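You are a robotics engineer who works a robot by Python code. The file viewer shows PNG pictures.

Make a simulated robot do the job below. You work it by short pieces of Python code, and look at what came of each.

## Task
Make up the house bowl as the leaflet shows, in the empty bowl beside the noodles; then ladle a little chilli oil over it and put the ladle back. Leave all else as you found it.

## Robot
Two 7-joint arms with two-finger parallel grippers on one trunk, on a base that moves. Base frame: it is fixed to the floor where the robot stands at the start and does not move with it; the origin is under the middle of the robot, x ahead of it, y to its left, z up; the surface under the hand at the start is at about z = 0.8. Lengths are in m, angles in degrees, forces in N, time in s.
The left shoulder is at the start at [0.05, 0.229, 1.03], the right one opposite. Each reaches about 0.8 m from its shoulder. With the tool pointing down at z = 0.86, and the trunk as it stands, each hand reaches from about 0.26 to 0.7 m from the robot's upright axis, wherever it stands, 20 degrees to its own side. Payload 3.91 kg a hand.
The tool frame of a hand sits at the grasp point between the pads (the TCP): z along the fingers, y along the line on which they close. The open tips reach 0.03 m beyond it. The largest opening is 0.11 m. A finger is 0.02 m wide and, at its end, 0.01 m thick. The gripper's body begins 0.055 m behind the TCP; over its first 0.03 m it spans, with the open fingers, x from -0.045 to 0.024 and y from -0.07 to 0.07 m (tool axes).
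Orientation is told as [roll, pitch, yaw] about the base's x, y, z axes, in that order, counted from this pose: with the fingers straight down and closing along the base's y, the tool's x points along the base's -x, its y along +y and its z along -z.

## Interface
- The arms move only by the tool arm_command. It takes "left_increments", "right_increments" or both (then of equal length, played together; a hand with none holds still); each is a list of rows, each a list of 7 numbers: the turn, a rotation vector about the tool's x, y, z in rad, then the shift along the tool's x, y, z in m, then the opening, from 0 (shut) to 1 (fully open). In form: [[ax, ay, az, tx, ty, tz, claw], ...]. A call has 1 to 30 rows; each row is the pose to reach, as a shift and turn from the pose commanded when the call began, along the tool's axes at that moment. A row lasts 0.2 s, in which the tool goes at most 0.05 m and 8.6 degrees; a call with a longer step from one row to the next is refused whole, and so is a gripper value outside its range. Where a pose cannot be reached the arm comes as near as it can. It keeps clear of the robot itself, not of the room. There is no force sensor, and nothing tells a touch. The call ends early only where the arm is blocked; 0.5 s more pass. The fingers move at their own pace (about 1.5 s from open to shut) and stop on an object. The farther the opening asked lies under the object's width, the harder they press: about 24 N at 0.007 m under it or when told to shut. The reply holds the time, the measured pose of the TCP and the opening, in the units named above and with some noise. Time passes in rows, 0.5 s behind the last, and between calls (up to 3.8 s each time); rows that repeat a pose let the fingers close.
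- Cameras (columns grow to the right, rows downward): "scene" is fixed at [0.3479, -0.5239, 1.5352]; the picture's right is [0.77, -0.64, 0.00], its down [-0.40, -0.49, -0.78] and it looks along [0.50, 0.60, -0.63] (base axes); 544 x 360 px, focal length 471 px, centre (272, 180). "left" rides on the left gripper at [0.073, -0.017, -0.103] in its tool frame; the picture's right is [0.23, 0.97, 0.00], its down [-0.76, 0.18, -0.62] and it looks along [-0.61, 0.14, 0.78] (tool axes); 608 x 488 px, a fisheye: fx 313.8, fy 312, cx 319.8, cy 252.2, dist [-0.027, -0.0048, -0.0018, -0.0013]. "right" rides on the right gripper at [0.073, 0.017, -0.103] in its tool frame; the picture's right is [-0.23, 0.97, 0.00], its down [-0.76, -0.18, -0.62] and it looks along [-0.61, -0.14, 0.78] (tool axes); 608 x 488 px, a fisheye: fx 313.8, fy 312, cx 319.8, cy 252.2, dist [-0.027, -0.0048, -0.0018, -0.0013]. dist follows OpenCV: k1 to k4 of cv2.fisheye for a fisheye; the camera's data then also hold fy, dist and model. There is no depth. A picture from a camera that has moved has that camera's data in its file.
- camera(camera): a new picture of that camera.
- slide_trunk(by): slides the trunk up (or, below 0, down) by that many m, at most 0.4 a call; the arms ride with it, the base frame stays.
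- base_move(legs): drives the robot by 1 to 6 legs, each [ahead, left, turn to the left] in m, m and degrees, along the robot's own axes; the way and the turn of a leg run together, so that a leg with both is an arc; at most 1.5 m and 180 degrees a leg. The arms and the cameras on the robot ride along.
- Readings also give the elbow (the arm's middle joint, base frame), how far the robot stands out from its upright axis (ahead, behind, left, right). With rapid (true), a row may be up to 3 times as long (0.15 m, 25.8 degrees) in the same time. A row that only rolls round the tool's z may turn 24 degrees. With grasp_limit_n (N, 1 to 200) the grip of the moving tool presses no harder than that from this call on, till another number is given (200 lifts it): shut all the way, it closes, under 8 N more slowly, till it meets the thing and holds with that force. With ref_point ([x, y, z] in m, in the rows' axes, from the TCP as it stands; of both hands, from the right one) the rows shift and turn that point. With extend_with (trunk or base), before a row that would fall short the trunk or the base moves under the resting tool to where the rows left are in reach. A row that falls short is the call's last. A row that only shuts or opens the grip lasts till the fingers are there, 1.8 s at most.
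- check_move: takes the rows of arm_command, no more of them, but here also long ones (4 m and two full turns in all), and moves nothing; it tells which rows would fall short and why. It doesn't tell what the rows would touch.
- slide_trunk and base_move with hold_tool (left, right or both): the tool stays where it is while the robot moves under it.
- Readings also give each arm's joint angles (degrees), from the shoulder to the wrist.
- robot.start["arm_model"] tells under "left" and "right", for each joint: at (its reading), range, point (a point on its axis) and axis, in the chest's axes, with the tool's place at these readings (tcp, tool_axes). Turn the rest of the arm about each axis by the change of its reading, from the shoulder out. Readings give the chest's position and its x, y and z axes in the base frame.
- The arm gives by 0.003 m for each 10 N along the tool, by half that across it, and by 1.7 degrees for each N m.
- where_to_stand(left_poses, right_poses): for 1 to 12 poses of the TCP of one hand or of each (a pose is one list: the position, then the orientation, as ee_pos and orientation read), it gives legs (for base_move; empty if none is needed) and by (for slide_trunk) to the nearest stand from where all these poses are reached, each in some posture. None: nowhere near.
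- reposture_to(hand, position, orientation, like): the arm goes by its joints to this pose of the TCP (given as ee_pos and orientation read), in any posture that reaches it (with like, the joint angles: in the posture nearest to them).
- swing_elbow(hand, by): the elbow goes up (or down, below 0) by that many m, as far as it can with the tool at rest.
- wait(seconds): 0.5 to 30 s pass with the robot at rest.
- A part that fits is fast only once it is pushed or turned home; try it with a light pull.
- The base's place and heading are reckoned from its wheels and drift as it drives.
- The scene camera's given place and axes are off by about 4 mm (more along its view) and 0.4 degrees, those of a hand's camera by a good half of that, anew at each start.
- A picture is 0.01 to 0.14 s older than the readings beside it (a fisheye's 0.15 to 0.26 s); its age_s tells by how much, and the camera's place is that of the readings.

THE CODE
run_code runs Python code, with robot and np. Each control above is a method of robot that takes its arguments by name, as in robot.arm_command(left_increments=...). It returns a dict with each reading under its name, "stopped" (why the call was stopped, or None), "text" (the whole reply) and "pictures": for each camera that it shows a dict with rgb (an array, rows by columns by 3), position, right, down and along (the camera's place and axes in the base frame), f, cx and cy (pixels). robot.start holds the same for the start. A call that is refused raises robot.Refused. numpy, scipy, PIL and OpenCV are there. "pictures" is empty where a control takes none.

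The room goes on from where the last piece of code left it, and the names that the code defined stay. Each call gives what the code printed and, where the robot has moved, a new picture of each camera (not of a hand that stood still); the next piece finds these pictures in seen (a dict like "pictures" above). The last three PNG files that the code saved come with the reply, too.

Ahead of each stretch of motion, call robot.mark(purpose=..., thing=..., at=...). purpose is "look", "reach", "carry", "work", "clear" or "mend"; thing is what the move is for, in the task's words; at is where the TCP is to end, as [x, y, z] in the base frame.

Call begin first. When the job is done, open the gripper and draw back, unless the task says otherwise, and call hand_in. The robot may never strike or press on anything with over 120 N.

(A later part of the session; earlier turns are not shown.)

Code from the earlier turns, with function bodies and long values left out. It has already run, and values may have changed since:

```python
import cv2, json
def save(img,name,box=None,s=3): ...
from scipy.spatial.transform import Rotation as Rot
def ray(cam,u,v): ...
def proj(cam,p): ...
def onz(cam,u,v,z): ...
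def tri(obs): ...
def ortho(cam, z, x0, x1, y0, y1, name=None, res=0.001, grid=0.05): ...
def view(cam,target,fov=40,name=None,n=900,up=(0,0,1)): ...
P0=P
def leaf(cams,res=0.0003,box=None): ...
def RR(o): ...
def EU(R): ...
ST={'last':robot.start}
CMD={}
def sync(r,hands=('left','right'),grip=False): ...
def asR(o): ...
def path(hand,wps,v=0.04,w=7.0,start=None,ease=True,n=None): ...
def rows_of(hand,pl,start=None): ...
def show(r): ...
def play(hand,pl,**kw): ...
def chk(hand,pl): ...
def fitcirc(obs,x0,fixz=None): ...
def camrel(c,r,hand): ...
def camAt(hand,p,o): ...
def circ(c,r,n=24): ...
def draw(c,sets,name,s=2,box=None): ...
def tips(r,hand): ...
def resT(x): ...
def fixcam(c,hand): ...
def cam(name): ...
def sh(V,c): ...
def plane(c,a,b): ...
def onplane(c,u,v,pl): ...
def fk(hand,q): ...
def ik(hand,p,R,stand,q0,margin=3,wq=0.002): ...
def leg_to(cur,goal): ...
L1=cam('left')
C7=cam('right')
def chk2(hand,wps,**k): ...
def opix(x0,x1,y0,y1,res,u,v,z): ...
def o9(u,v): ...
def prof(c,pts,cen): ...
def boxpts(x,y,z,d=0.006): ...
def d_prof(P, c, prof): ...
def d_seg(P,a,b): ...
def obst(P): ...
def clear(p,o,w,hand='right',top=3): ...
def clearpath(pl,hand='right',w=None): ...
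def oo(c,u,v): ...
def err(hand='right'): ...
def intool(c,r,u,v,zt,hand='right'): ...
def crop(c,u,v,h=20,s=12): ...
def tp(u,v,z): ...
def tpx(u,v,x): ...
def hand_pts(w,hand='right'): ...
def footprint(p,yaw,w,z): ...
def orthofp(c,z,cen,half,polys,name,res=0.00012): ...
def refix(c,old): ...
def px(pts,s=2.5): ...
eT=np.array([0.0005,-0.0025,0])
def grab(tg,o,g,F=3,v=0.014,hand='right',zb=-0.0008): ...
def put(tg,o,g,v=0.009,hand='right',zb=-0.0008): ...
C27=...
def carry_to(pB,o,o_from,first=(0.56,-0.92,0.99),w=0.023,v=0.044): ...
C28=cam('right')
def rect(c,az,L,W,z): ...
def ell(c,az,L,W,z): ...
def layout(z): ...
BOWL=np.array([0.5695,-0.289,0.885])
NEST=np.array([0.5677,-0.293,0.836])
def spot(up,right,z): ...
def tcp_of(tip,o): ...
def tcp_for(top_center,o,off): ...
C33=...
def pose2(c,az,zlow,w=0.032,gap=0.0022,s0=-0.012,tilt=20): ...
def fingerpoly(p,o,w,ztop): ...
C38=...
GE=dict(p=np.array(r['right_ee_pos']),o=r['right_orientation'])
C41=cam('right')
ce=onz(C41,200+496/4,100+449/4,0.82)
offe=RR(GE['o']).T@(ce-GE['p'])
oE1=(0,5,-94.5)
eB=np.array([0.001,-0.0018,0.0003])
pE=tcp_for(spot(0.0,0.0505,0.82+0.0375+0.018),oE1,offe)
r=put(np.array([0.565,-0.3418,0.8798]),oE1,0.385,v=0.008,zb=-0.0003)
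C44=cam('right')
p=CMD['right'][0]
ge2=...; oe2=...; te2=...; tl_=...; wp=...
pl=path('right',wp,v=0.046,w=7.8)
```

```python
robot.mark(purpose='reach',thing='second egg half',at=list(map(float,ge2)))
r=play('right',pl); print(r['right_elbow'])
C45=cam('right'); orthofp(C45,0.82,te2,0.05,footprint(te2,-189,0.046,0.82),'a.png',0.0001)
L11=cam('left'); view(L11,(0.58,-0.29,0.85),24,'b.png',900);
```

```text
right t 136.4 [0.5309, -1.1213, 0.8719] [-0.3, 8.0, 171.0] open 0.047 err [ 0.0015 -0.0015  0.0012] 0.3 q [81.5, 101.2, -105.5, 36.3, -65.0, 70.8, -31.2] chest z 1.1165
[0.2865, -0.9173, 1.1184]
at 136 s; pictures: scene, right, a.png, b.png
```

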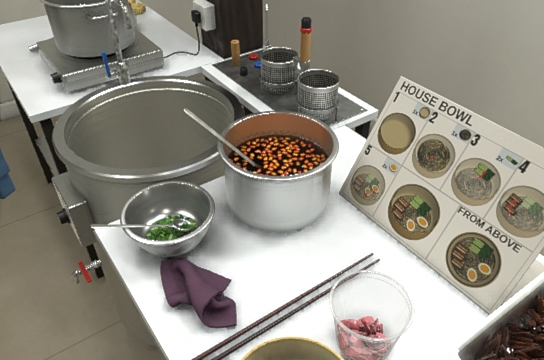

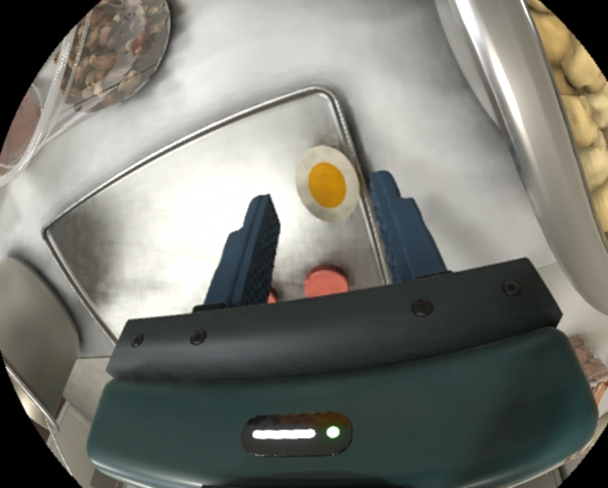

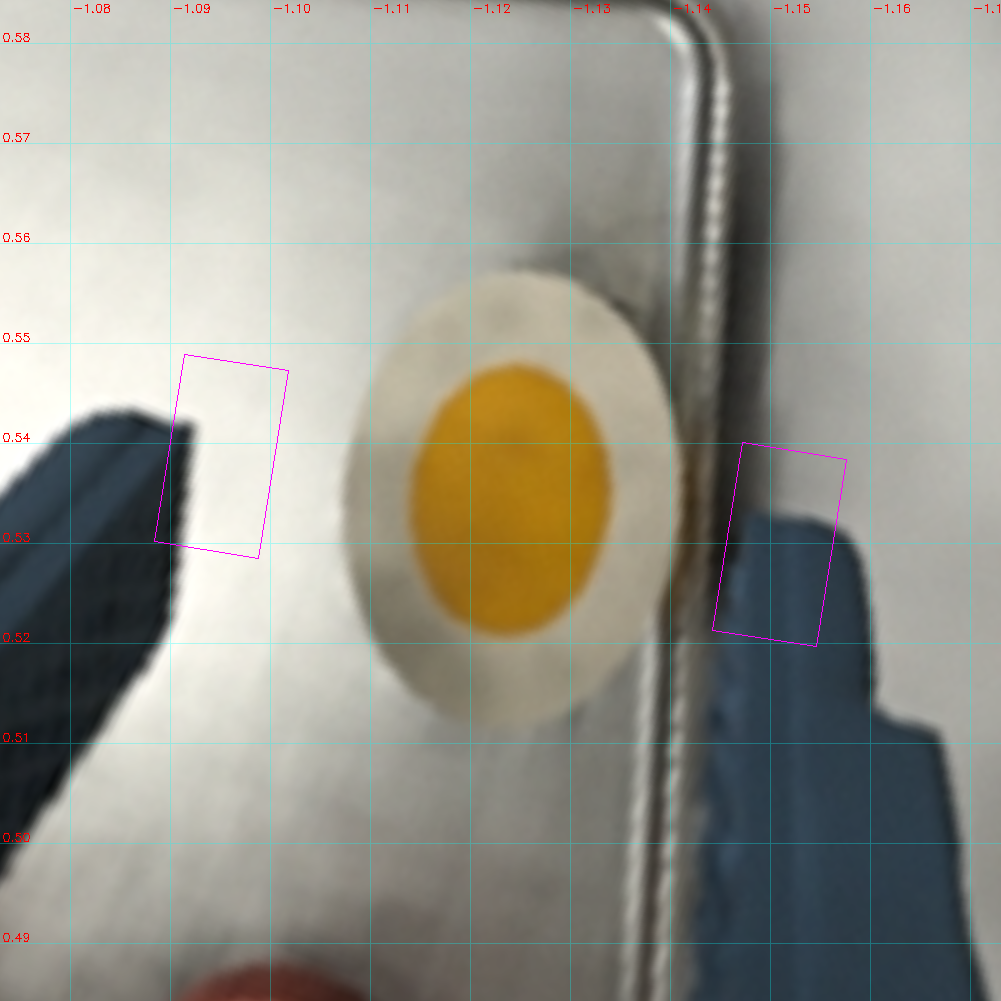

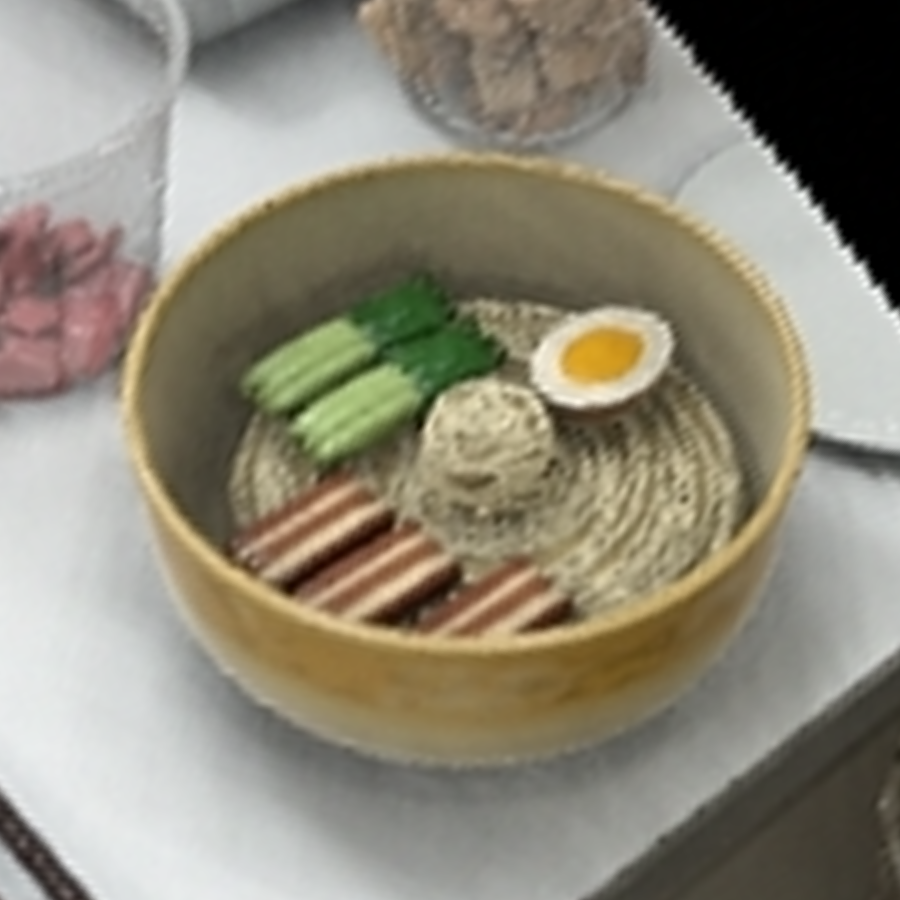

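```python
te2=np.array([0.5343,-1.124,0.8142]); ge2=tcp_of(te2,oe2)
r=grab(ge2,oe2,0.40,v=0.011,zb=0.0)
GE2=dict(p=np.array(r['right_ee_pos']),o=r['right_orientation'])
C46=cam('right'); save(C46['rgb'],'a.png',(200,100,440,300),4)
if r['right_opening']>0.025:
    p=CMD['right'][0]
    robot.mark(purpose='carry',thing='second egg half',at=[0.52,-0.315,0.884])
    wp=[(p+[0,0.002,0.025],None,0,0.012),((0.533,-1.06,0.93),(0,8,-186),0,0.03)]
    r=play('right',path('right',wp))
    C47=cam('right'); save(C47['rgb'],'b.png',(200,100,440,300),4)
```

```text
right t 138.8 [0.529, -1.1242, 0.845] [0.1, 7.9, 171.1] open 0.0337 err [ 0.0006 -0.0024  0.0003] 0.2 q [83.2, 98.6, -117.3, 33.2, -55.5, 66.4, -34.3] chest z 1.1165
right t 140.4 [0.5336, -1.0617, 0.9302] [0.3, 8.3, 173.8] open 0.0337 err [ 0.0006 -0.0017  0.0002] 0.5 q [75.0, 111.8, -84.8, 62.2, -79.0, 76.8, -15.4] chest z 1.1154
at 140 s; pictures: scene, right, a.png, b.png
```

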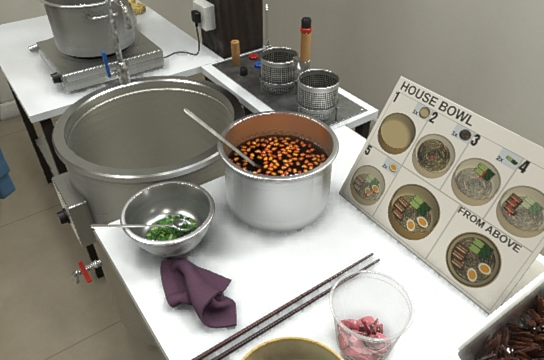

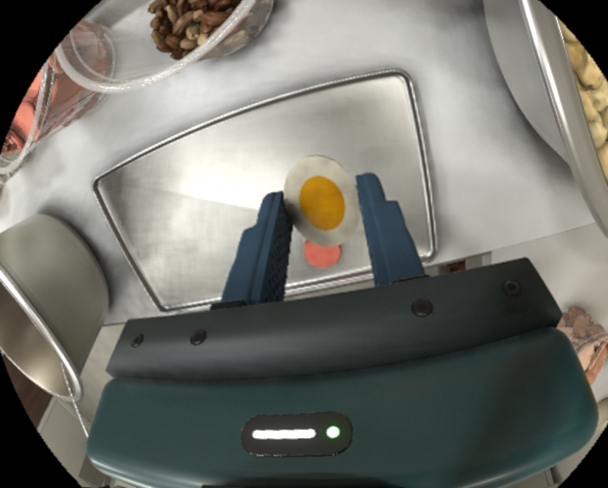

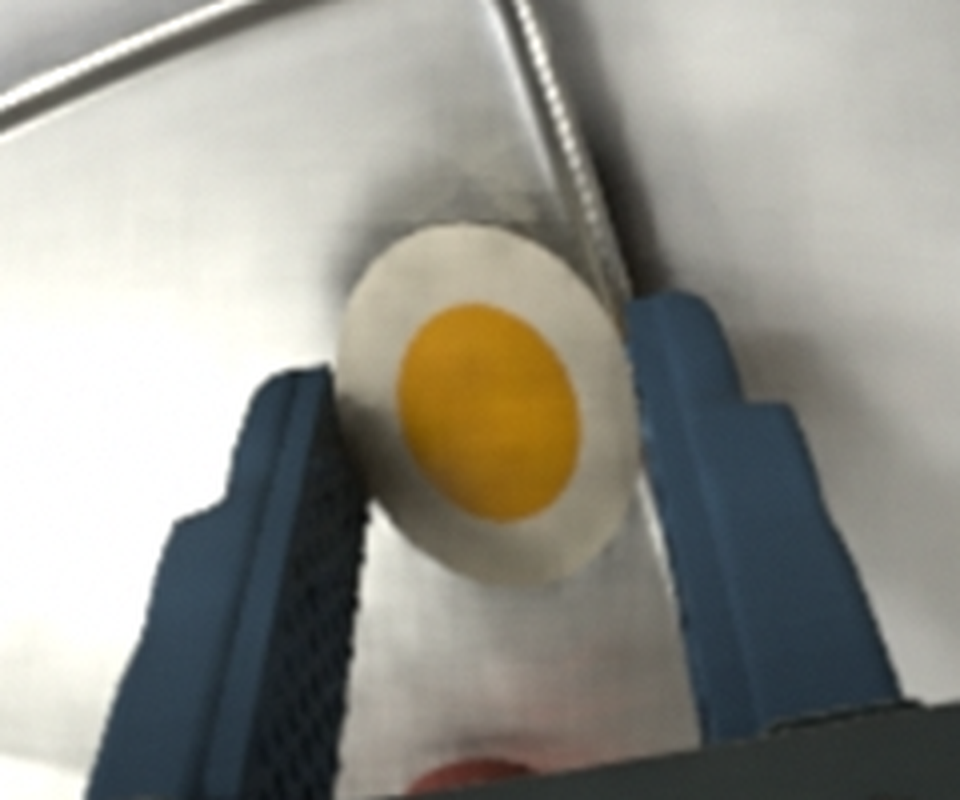

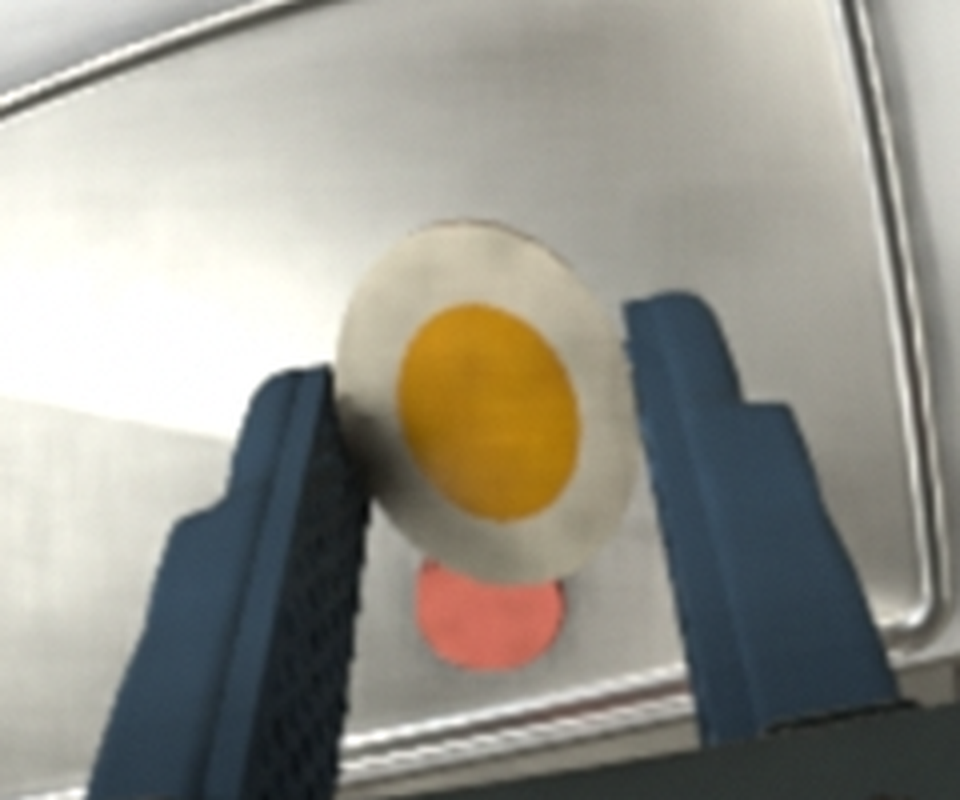

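```python
def yolk(c,cen,z,half=0.03,res=0.0002):
    im=ortho(c,z,cen[0]-half,cen[0]+half,cen[1]-half,cen[1]+half,None,res,0).astype(float)
    m=((im[...,0]-im[...,2])>0.55*im[...,0])&(im[...,1]>0.5*im[...,0])&(im[...,0]>70)
    n,lab,st,_=cv2.connectedComponentsWithStats(m.astype(np.uint8)); k=1+np.argmax(st[1:,4]); v,u=np.nonzero(lab==k)
    Q=np.stack([cen[0]+half-v*res,cen[1]+half-u*res],1); w_,V=np.linalg.eigh(np.cov(Q.T))
    return Q.mean(0),np.degrees(np.arctan2(V[1,1],V[0,1]))%180,4*np.sqrt(w_)
yc,ya,ys=yolk(C46,te2,0.82); print(yc,ya,ys,yolk(C45,te2,0.82))
offe2=RR(GE2['o']).T@(np.r_[yc,0.82]-GE2['p']); offe2[1]=0; dyaw=((ya-GE2['o'][2])+90)%180-90; print(offe2,dyaw)
oE2=(0,8,-149.5-dyaw)
pE2=tcp_for(spot(-0.045,0.027,0.82+0.0375+0.022),oE2,offe2); print(pE2,clear(pE2-[0,0,0.022],oE2,0.042))
wp=[((0.55,-0.92,0.995),(0,8,-180),0),((0.565,-0.70,1.012),(0,8,-170),0),((0.535,-0.44,0.99),(0,8,-156),0),(pE2+[0,-0.012,0.055]-eB,oE2,0),(pE2-eB,oE2,0,0.022)]
pl=path('right',wp,v=0.042); print(len(pl),clearpath(pl,w=0.034))
if chk2('right',wp,v=0.042):
    r=play('right',pl)
    C48=cam('right'); orthofp(C48,0.855,BOWL,0.1,layout(0.855)+footprint(pE2+RR(oE2)@[0,0,0.032],oE2[2],0.042,0.855),'a.png',0.0002)
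```

```text
[ 0.53418271 -1.12409496] 174.86729313639447 [0.02041496 0.02773504] (array([ 0.53426211, -1.12399623]), np.float64(174.77222847527403), array([0.01969762, 0.02691643]))
[0.0016195  0.         0.02546264] 3.7672931363944713
[ 0.51742306 -0.31620158  0.90448945] [(0.0111, 'finger', 'bowl'), (0.0245, 'finger', 'knob'), (0.0486, 'body', 'bowl')]
23 [(0.018, ('finger', 'bowl'), 22), (0.0282, ('finger', 'knob'), 22), (0.0481, ('finger', 'pot'), 5), (0.0703, ('body', 'bowl'), 22)]
   every row is in reach
right t 145.4 [0.5172, -0.316, 0.9049] [0.1, 8.1, -153.5] open 0.0337 err [ 0.0008 -0.0016  0.0007] 0.3 q [77.1, 31.2, -76.7, 96.6, -107.7, 94.4, 64.6] chest z 1.1113
at 145 s; pictures: scene, right, a.png
```

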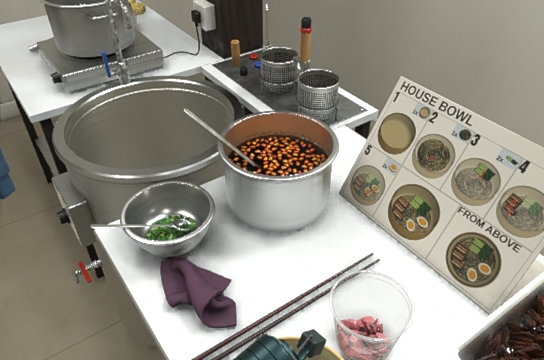

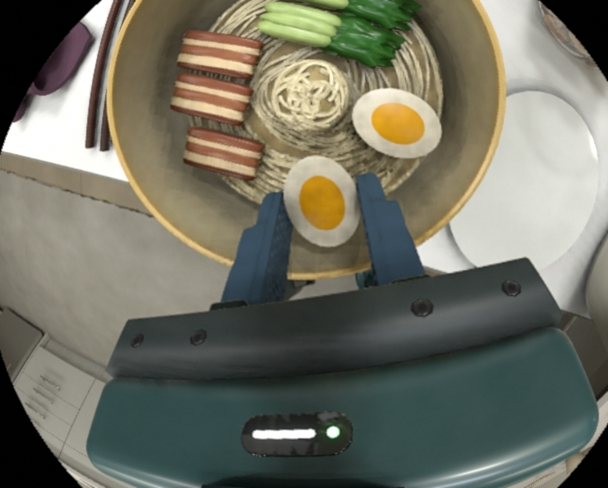

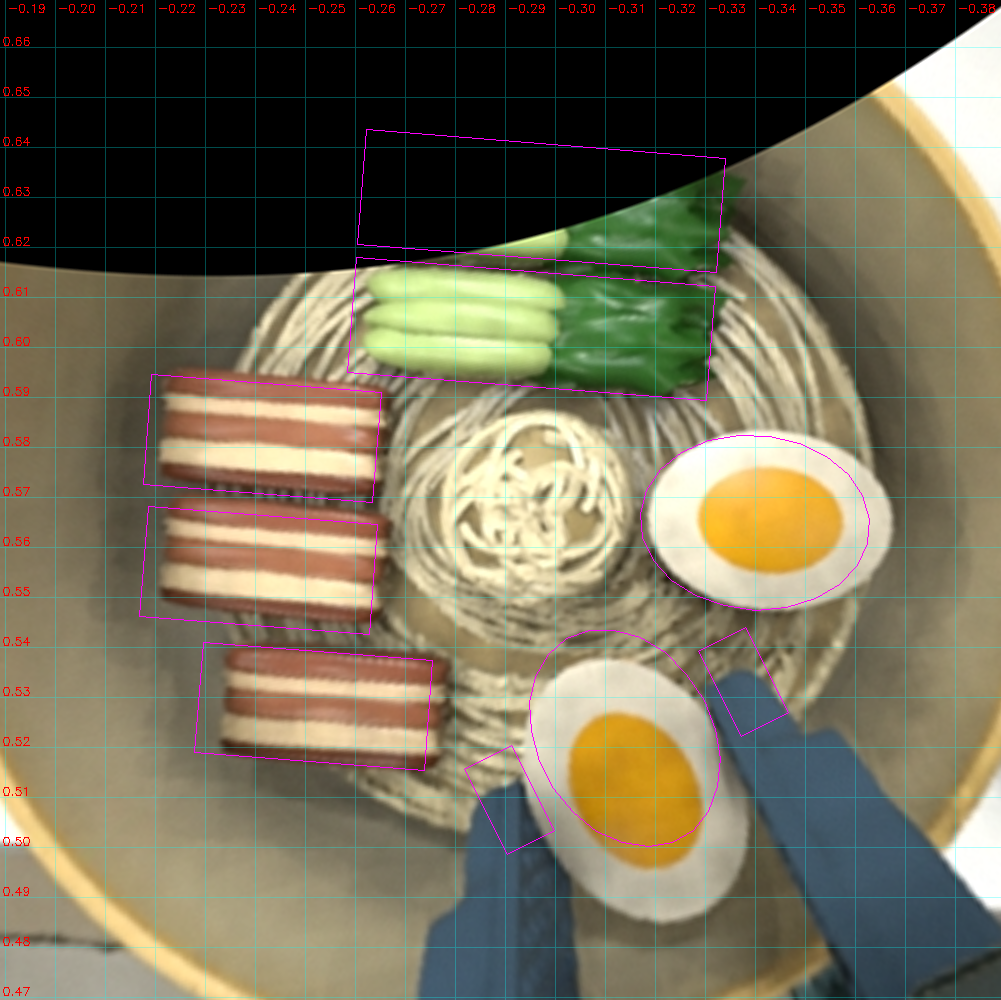

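```python
r=put(np.array([0.5175,-0.3165,0.8828]),oE2,0.38,v=0.009,zb=0)
C49=cam('right'); orthofp(C49,0.856,BOWL,0.1,layout(0.856),'a.png',0.0002)
Ss=[cam('scene') for i in range(4)]
Sm=dict(Ss[0]); Sm['rgb']=np.mean([s['rgb'].astype(float) for s in Ss],0)
save(Sm['rgb'],'b.png',(170,90,350,240),7)
save(L1['rgb'],'c.png',(150,170,300,320),6)
```

```text
right t 146.9 [0.5172, -0.3171, 0.8824] [0.1, 8.1, -153.5] open 0.0417 err [ 0.0005 -0.0022  0.0003] 0.3 q [75.0, 31.4, -77.8, 96.1, -109.7, 92.0, 64.2] chest z 1.1113
at 147 s; pictures: scene, right, a.png, b.png, c.png
```

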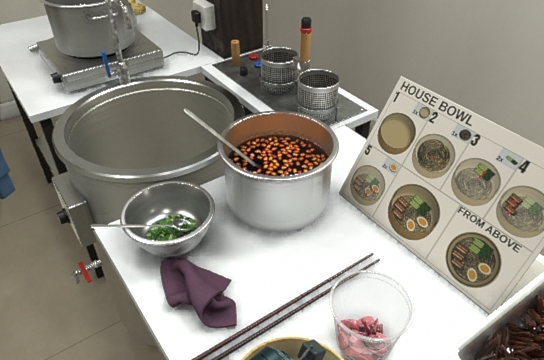

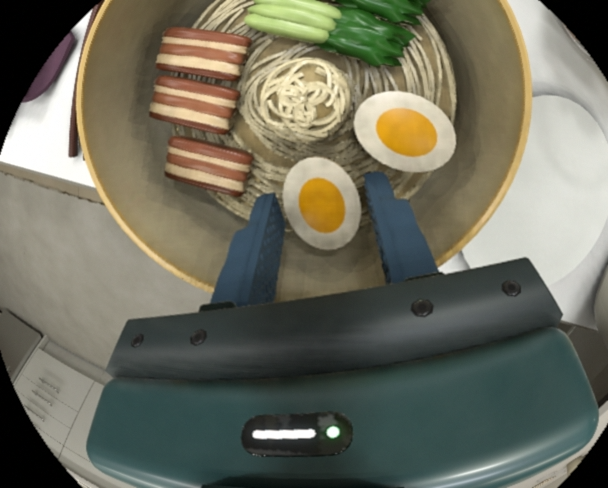

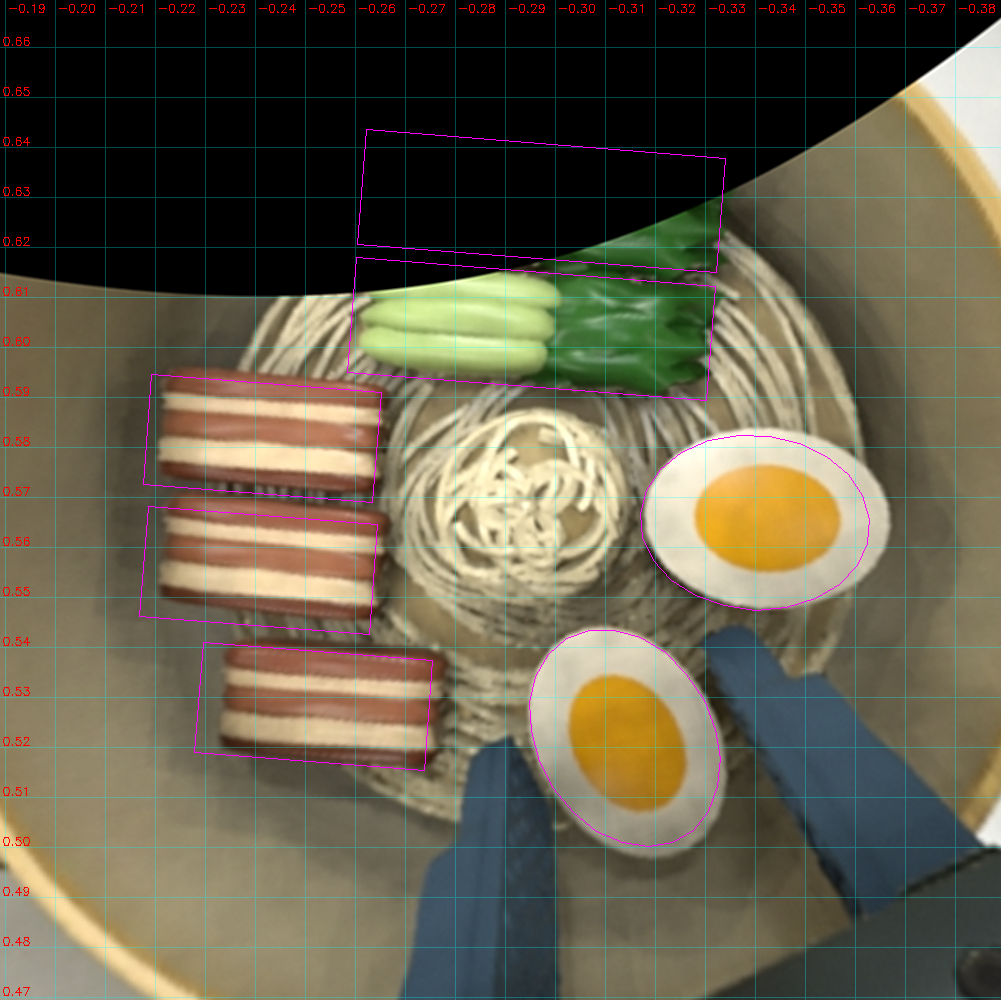

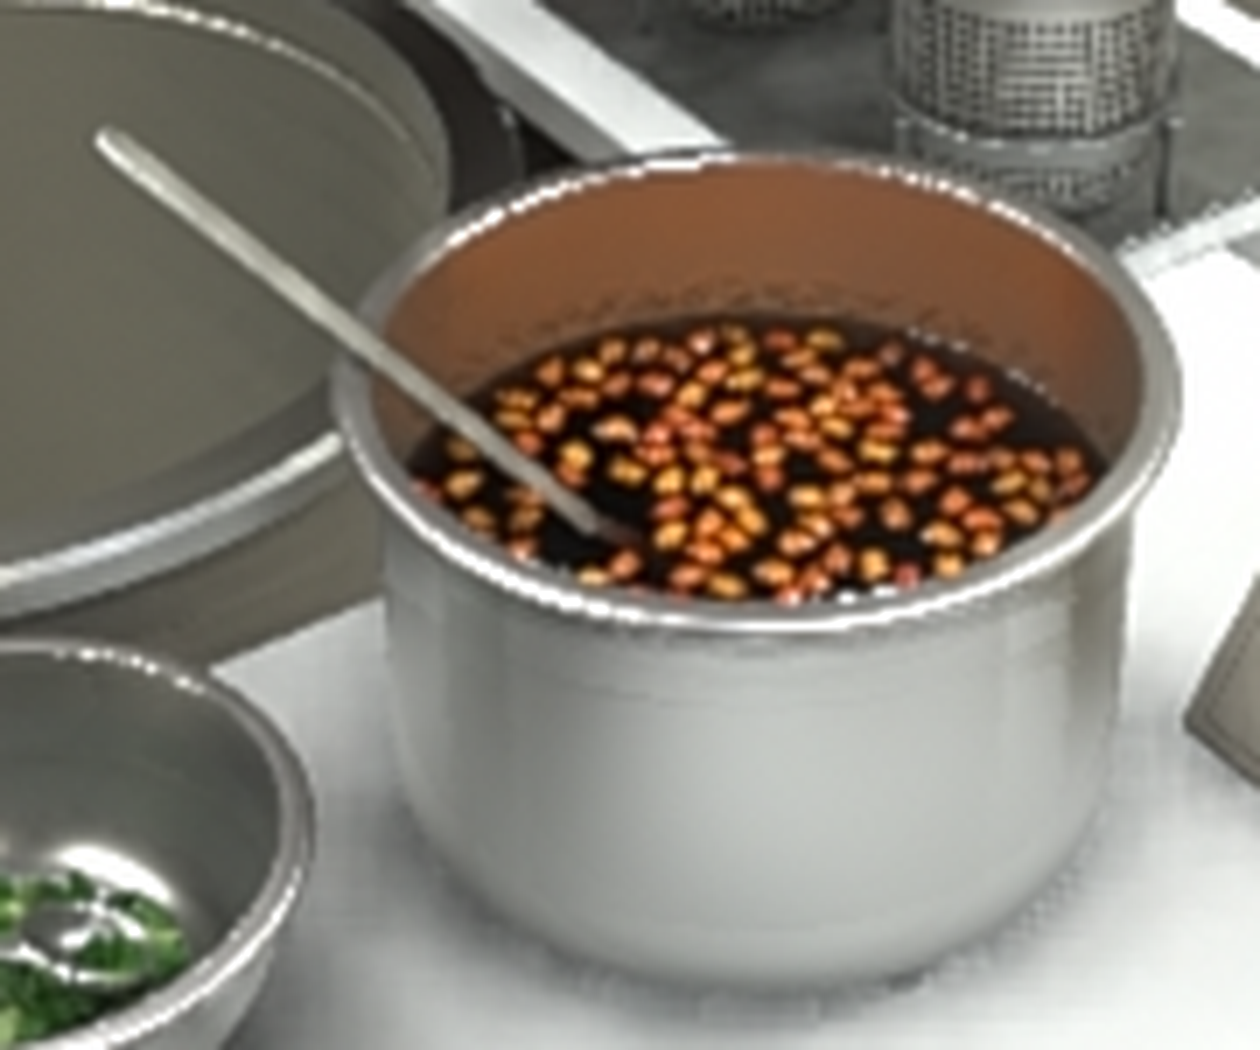

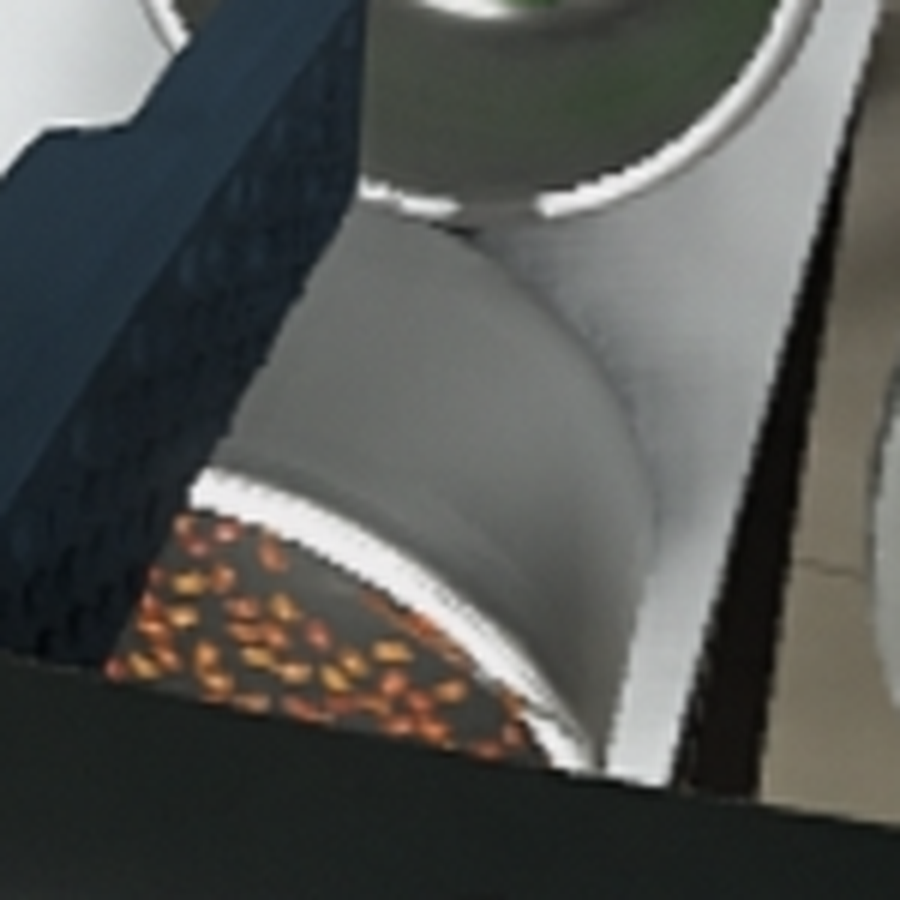

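```python
def sp(u,v): return (170+(u+.5)/7-.5,90+(v+.5)/7-.5)
rimO=[sp(*q) for q in [(332,390),(375,295),(480,205),(620,155),(740,143),(900,165),(1050,222),(1150,305),(1184,400),(1150,490),(1040,580),(900,625),(760,638),(600,615),(450,550),(365,470)]]
rimL=[(150+(u+.5)/6-.5,170+(v+.5)/6-.5) for u,v in [(205,468),(280,485),(380,540),(470,615),(560,705),(605,768)]]
print('rim',fitcirc([(Sm,rimO),(L1,rimL)],[.87,.1,.95,.11]))
for z in (0.94,0.95,0.96,0.97): print(z,fitcirc([(Sm,rimO)],[.87,.1,.95,.11],z))
for z in (0.80,0.81,0.82): print('base',z,fitcirc([(Sm,[sp(*q) for q in [(440,830),(540,925),(650,970),(780,990),(900,965),(1010,900),(1080,815)]])],[.87,.1,.8,.1],z))
for z in (0.89,0.90,0.91,0.92): print('liq',z,fitcirc([(Sm,[sp(*q) for q in [(410,470),(470,398),(580,342),(740,315),(900,335),(1030,392),(1105,470)]])],[.87,.1,.9,.1],z))
for z in (0.95,1.0,1.05,1.1): print('end',z,onz(Sm,*sp(103,140),z))
for z in (0.95,0.96): print('cross',z,onz(Sm,*sp(370,345),z))
for z in (0.89,0.91): print('entry',z,onz(Sm,*sp(600,525),z))
view(L1,(0.8,0.12,0.97),50,'a.png',900); view(P0['left'],(0.8,0.12,0.97),50,'b.png',900)
view(C7,(0.85,0.12,0.9),40,'c.png',900);
```

```text
rim (array([0.903 , 0.1253, 0.9469, 0.1336]), 0.003)
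0.94 (array([0.9111, 0.1329, 0.94  , 0.1345]), 0.002)
0.95 (array([0.9017, 0.1219, 0.95  , 0.1322]), 0.0019)
0.96 (array([0.8922, 0.1109, 0.96  , 0.13  ]), 0.0019)
0.97 (array([0.8827, 0.0998, 0.97  , 0.1277]), 0.0019)
base 0.8 (array([0.895 , 0.1136, 0.8   , 0.1109]), 0.0015)
base 0.81 (array([0.8876, 0.1049, 0.81  , 0.1094]), 0.0015)
base 0.82 (array([0.8802, 0.0963, 0.82  , 0.1079]), 0.0014)
liq 0.89 (array([0.9024, 0.123 , 0.89  , 0.1177]), 0.0004)
liq 0.9 (array([0.8938, 0.113 , 0.9   , 0.1159]), 0.0004)
liq 0.91 (array([0.8852, 0.1029, 0.91  , 0.114 ]), 0.0004)
liq 0.92 (array([0.8766, 0.0929, 0.92  , 0.1122]), 0.0004)
end 0.95 [0.81667629 0.37129745 0.95      ]
end 1.0 [0.77662363 0.29481099 1.        ]
end 1.05 [0.73657097 0.21832454 1.05      ]
end 1.1 [0.69651832 0.14183809 1.1       ]
cross 0.95 [0.81518917 0.20945905 0.95      ]
cross 0.96 [0.80720405 0.19692728 0.96      ]
entry 0.89 [0.86077195 0.15233204 0.89      ]
entry 0.91 [0.84487387 0.1313701  0.91      ]
at 147 s; pictures: a.png, b.png, c.png
```

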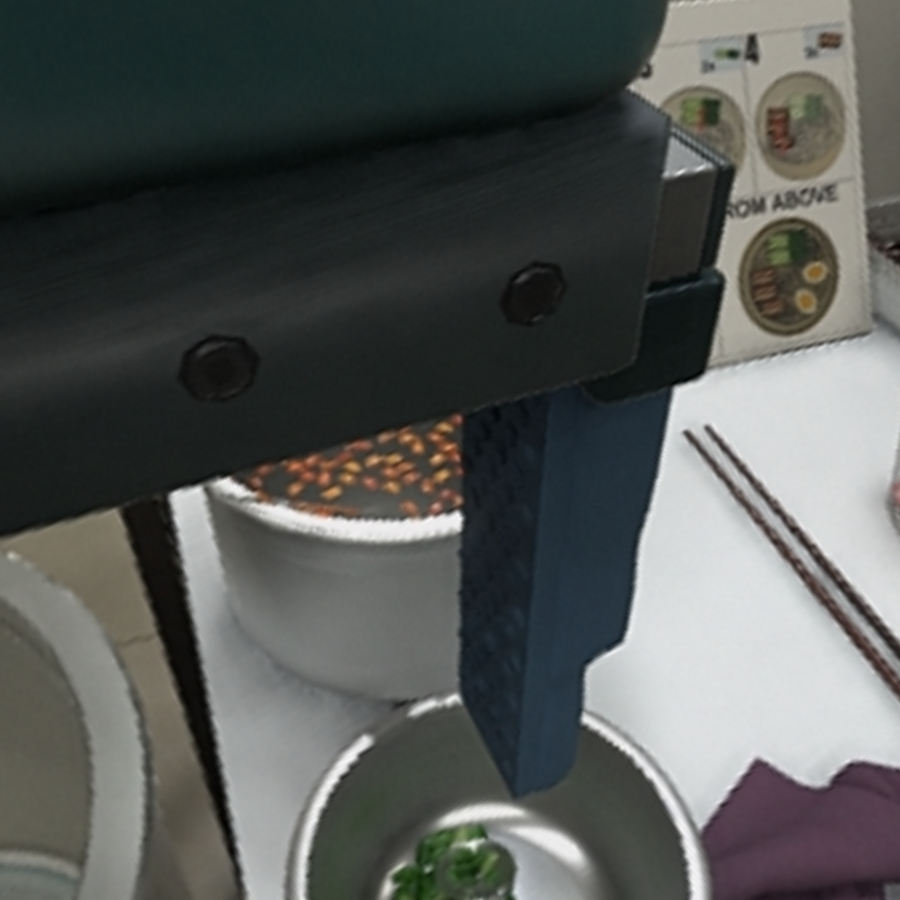

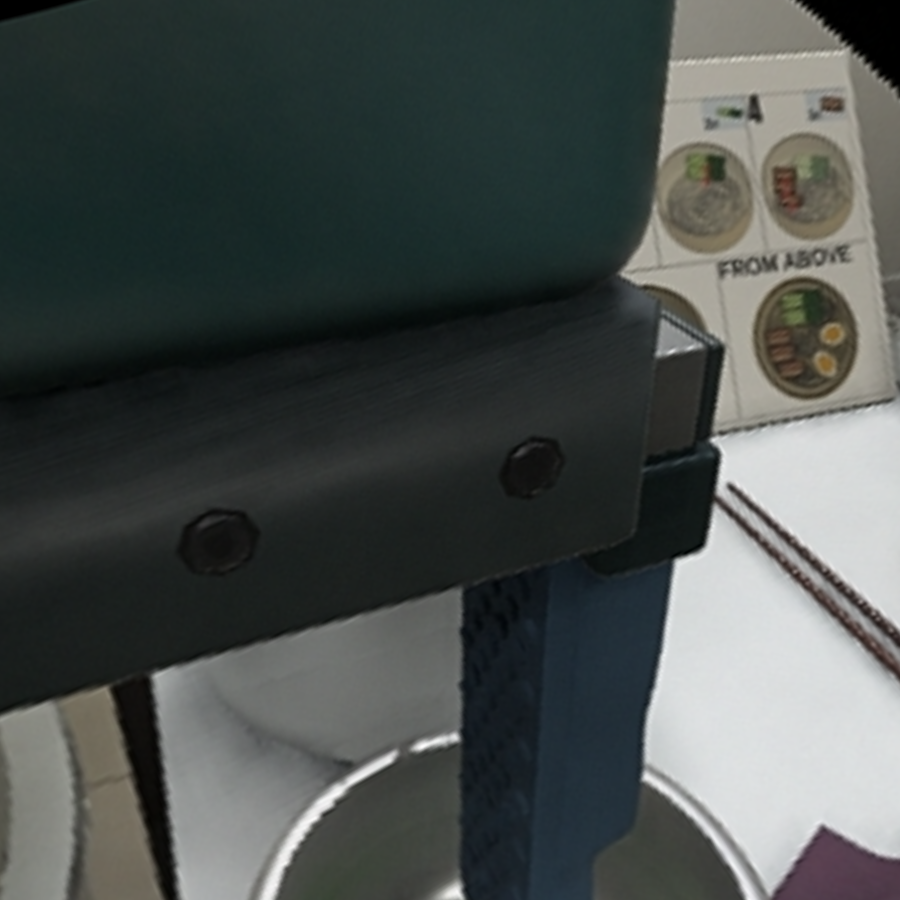

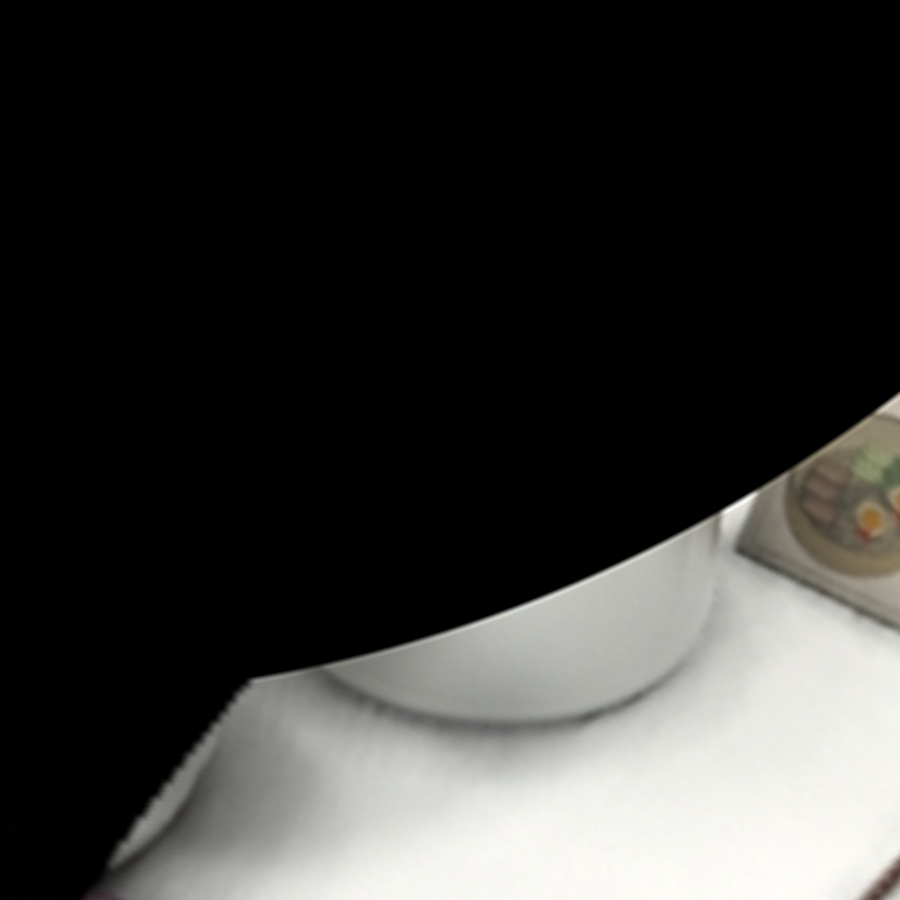

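```python
def toolR(zdir,xhint):
    z=np.array(zdir,float); z/=np.linalg.norm(z); x=np.array(xhint,float); x=x-z*(x@z); x/=np.linalg.norm(x); return np.stack([x,np.cross(z,x),z],1)
def dirv(az,el): return np.array([np.cos(np.radians(el))*np.cos(np.radians(az)),np.cos(np.radians(el))*np.sin(np.radians(az)),np.sin(np.radians(el))])
ql=r['left_joint angles']; print(ql)
for stand in [(0.10,0.07,0,1.12),(0.12,0.05,-10,1.14)]:
    print(stand); q=[110,40,-90,60,-70,50,-10]
    for p,az,el,roll in [((0.73,0.30,1.06),-50,-40,0),((0.78,0.24,0.995),-50,-40,0),((0.78,0.24,1.19),-50,-40,0),((0.78,0.24,1.24),-50,-60,0),((0.62,0.06,1.16),-55,-40,0),((0.47,-0.11,1.1),-60,-40,0),((0.47,-0.11,1.06),-60,-25,100),((0.47,-0.11,1.06),-60,-25,-100)]:
        R=toolR(dirv(az,el),(0,0,1))@Rot.from_euler('z',roll,degrees=True).as_matrix()
        q,e,a,pts=ik('left',p,R,stand,q); print('  ',p,np.round(q),round(e,4),round(a,1),np.round(pts[3],2),np.round(pts[5],2))
p=CMD['right'][0]
wpR=[(p+[0,-0.001,0.02],None,0.38,0.012),(p+[-0.002,-0.006,0.065],None,0.38,0.03),((0.525,-0.47,1.005),(0,3,-105),0.38),((0.52,-0.78,1.035),(0,0,0),0.38)]
chk2('right',wpR,v=0.046,w=8.0); plR=path('right',wpR,v=0.046,w=8.0); print(len(plR),clearpath(plR))
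print(leg_to(np.array(r['robot x, y, heading']),(0.10,0.07,0)))
```

```text
[125.8, 35.2, -98.7, 59.2, -70.4, 115.2, -153.9]
(0.1, 0.07, 0, 1.12)
   (0.73, 0.3, 1.06) [ 97.  51. -90.  77. -64.  51. -31.] 0.0 0.0 [0.36 0.53 1.15] [0.64 0.41 1.18]
   (0.78, 0.24, 0.995) [ 90.  37. -91.  64. -64.  45. -34.] 0.0 0.0 [0.41 0.47 1.12] [0.69 0.35 1.12]
   (0.78, 0.24, 1.19) [109.  29. -87.  49. -61.  65. -30.] 0.0 0.0 [0.42 0.43 1.21] [0.69 0.35 1.31]
   (0.78, 0.24, 1.24) [117.   5. -92.   8. -65.  91. -41.] 0.0131 3.6 [0.43 0.31 1.26] [0.7  0.31 1.39]
   (0.62, 0.06, 1.16) [111.  31. -88.  97. -83.  52.  16.] 0.0 0.0 [0.41 0.44 1.22] [0.54 0.18 1.28]
   (0.47, -0.11, 1.1) [ 109.    6.  -87.  108. -110.   54.   56.] 0.0 0.0 [0.44 0.31 1.22] [0.4  0.02 1.22]
   (0.47, -0.11, 1.06) [ 125.    3. -113.  118. -155.   35.   10.] 0.0 0.0 [0.41 0.3  1.29] [0.38 0.04 1.14]
   (0.47, -0.11, 1.06) [ 131.    0. -118.  118. -161.   33. -138.] 0.0 0.0 [0.39 0.28 1.32] [0.38 0.04 1.14]
(0.12, 0.05, -10, 1.14)
   (0.73, 0.3, 1.06) [100.  74. -95.  92. -65.  49. -29.] 0.0 0.0 [0.36 0.54 1.16] [0.64 0.41 1.18]
   (0.78, 0.24, 0.995) [ 92.  60. -97.  82. -66.  39. -30.] 0.0 0.0 [0.42 0.49 1.14] [0.69 0.35 1.12]
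   (0.78, 0.24, 1.19) [112.  55. -92.  73. -64.  62. -22.] 0.0 0.0 [0.43 0.47 1.21] [0.69 0.35 1.31]
   (0.78, 0.24, 1.24) [121.  36. -97.  47. -66.  89. -26.] 0.0 0.0 [0.46 0.39 1.27] [0.72 0.31 1.4 ]
   (0.62, 0.06, 1.16) [114.  51. -92. 114. -87.  52.  24.] 0.0 0.0 [0.44 0.46 1.23] [0.54 0.18 1.28]
   (0.47, -0.11, 1.1) [ 109.   19.  -89.  123. -117.   60.   68.] 0.0 0.0 [0.5  0.3  1.24] [0.4  0.02 1.22]
   (0.47, -0.11, 1.06) [ 127.   12. -120.  131. -161.   47.   19.] 0.0 0.0 [0.46 0.27 1.32] [0.38 0.04 1.14]
   (0.47, -0.11, 1.06) [ 128.   11. -120.  131. -161.   47. -140.] 0.0 0.0 [0.46 0.27 1.32] [0.38 0.04 1.14]
   every row is in reach
24 [(0.0115, ('finger', 'bowl'), 0), (0.024, ('finger', 'knob'), 0), (0.0499, ('body', 'bowl'), 0), (0.0648, ('finger', 'pot'), 13)]
([np.float64(0.20301234920422226), np.float64(0.48822712787661343), np.float64(-28.500000000000004)], [np.float64(0.3136871432022022), np.float64(0.41888286690868737), np.float64(-28.500000000000004)])
at 147 s; pictures: scene
```

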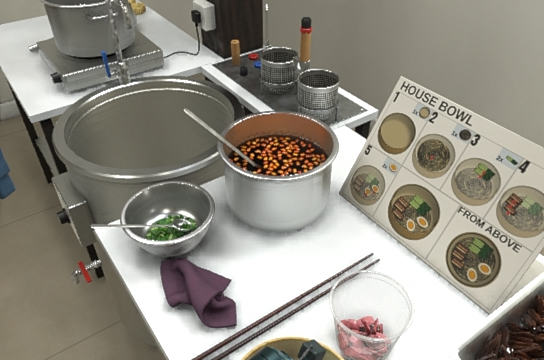

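```python
robot.mark(purpose='clear',thing='second egg half',at=[0.52,-0.78,1.035])
r=play('right',plR); print(r['right_elbow'],r['stands out'])
C50=cam('right'); L12=cam('left')
view(L12,(0.58,-0.29,0.85),24,'a.png',900)
ortho(L12,0.0,-0.2,1.0,-1.0,0.9,'b.png',res=0.0015,grid=0.1)
print('valve',tri([(P0['left'],425,92),(L1,413,87),(Sm,84,272)]))
print('knee',tri([(C28,128,160),(C33,133,192),(C38,135,228)]), 'foot',tri([(C28,175,145),(C33,179,187)]))
```

```text
right t 152.0 [0.5211, -0.7821, 1.0339] [0.2, 0.2, -0.1] open 0.0417 err [ 0.0011 -0.0021 -0.0011] 0.3 q [78.0, 104.5, -59.7, 107.2, -81.0, 106.8, -146.7] chest z 1.1113
[0.2727, -0.9222, 1.1352] [0.562, 0.295, 0.455, 0.591]
valve (array([0.49245905, 0.55241945, 0.42316484]), array([2.6, 1.4, 4. ]))
knee (array([ 0.19012153, -0.22473183,  0.54376339]), array([2.2, 2.4, 0.4])) foot (array([ 0.21698737, -0.26473159,  0.42205725]), array([2.2, 2.1]))
at 152 s; pictures: scene, right, a.png, b.png
```

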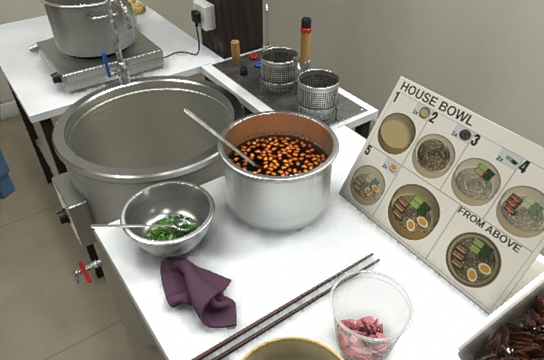

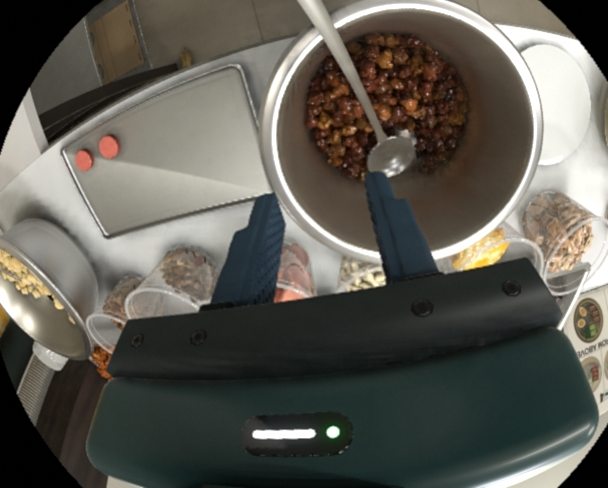

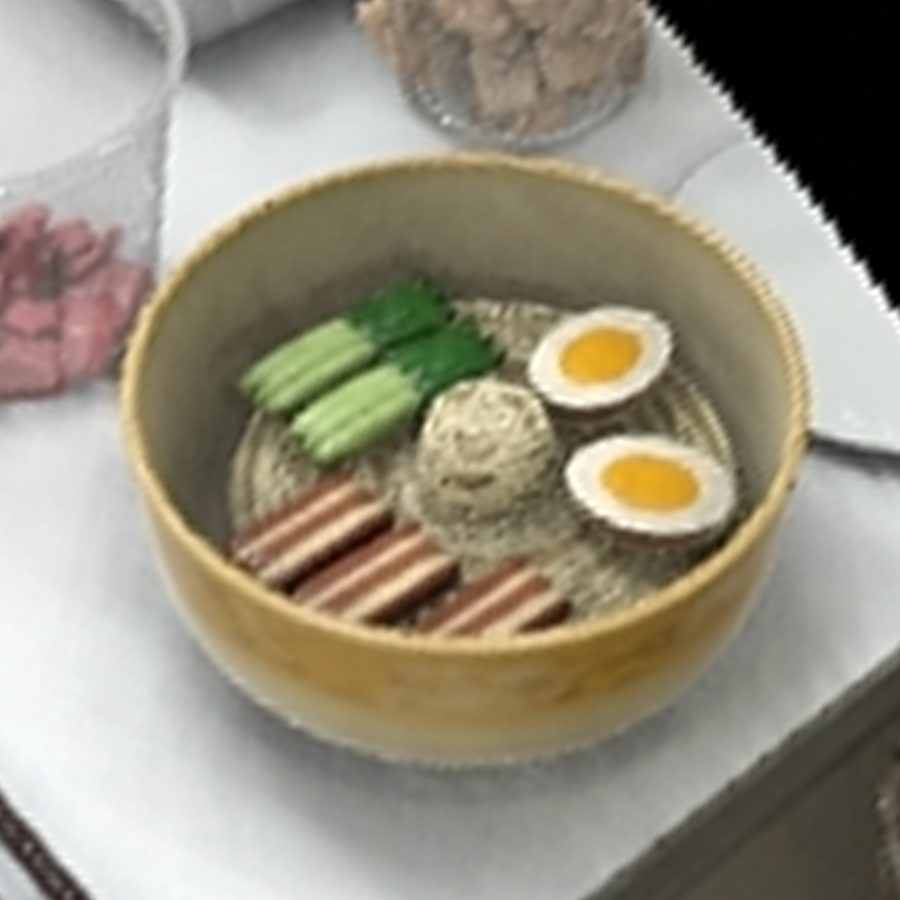

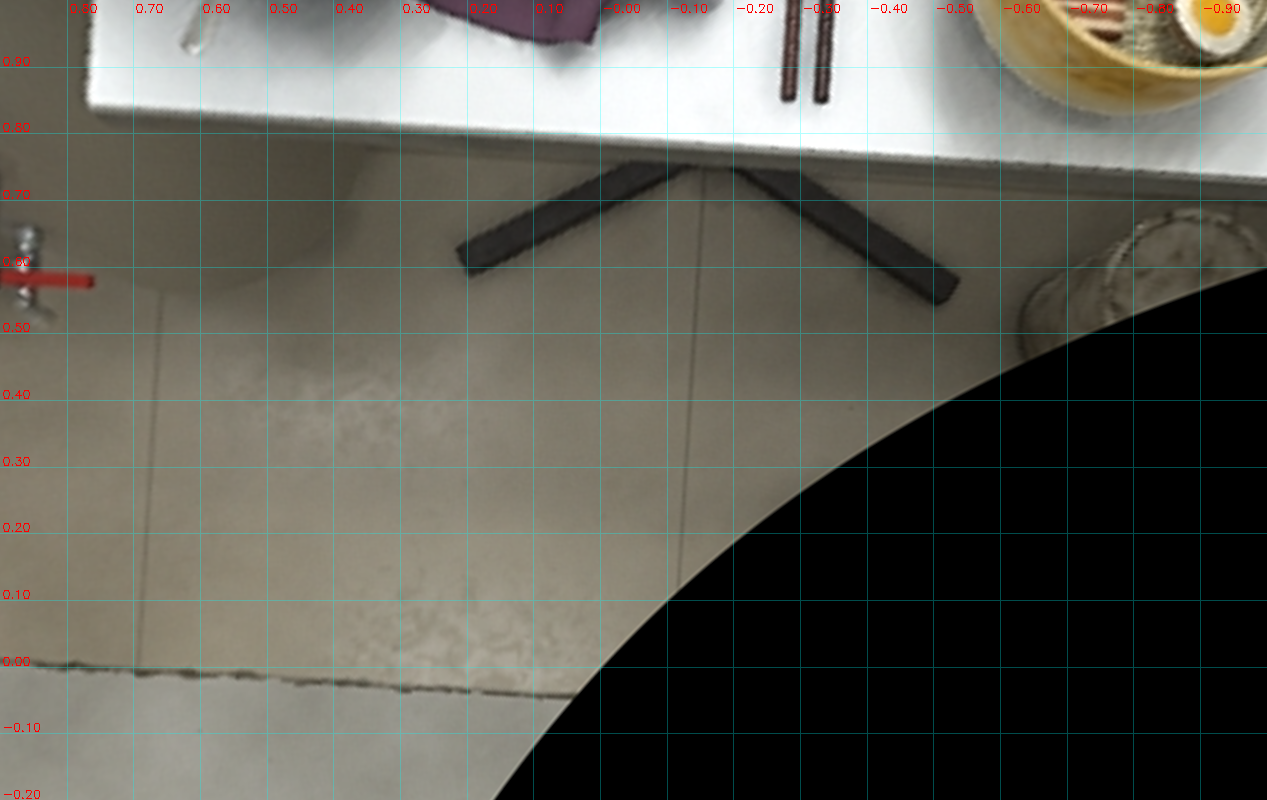

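```python
leg=[float(x) for x in leg_to(np.array(r['robot x, y, heading']),(0.11,0.06,-4))[0]]; print(leg)
robot.mark(purpose='reach',thing='ladle in the chilli oil',at=[0.645,0.313,1.21])
r=robot.base_move(legs=[leg]); show(r); sync(r); ST['last']=r
L13=cam('left'); C51=cam('right'); S3=cam('scene')
POT=np.array([0.90,0.12,0.95])
draw(L13,[circ(POT,.132,60),np.array([[0.761,0.264,1.02],[0.813,0.205,0.953],[0.859,0.15,0.892]])],'a.png',2.5,(0,0,608,330))
draw(C51,[circ(BOWL,.092,60)],'b.png',2.5,(0,0,608,330))
```

```text
[0.19418308510866888, 0.4845024419471855, -32.5]
stopped None | time_s 156.9 | left_ee_pos [0.6445, 0.3138, 1.2085] | left_orientation [0.1, -0.1, -3.6] | left_opening 0.1099 | right_ee_pos [0.3563, -0.4889, 1.0349] | right_orientation [0.2, 0.1, -32.2] | right_opening 0.0417 | right_joint angles [78.0, 104.6, -59.7, 107.3, -81.0, 106.8, -146.5] | left_joint angles [125.8, 35.2, -98.7, 59.2, -70.4, 115.2, -153.9] | right_elbow [0.0711, -0.4777, 1.1358] | left_elbow [0.4038, 0.4334, 1.2642] | robot x, y, heading [0.1082, 0.0569, -3.6] | chest position [0.1115, 0.0565, 1.1127] |
at 157 s; pictures: scene, right, left, a.png, b.png
```

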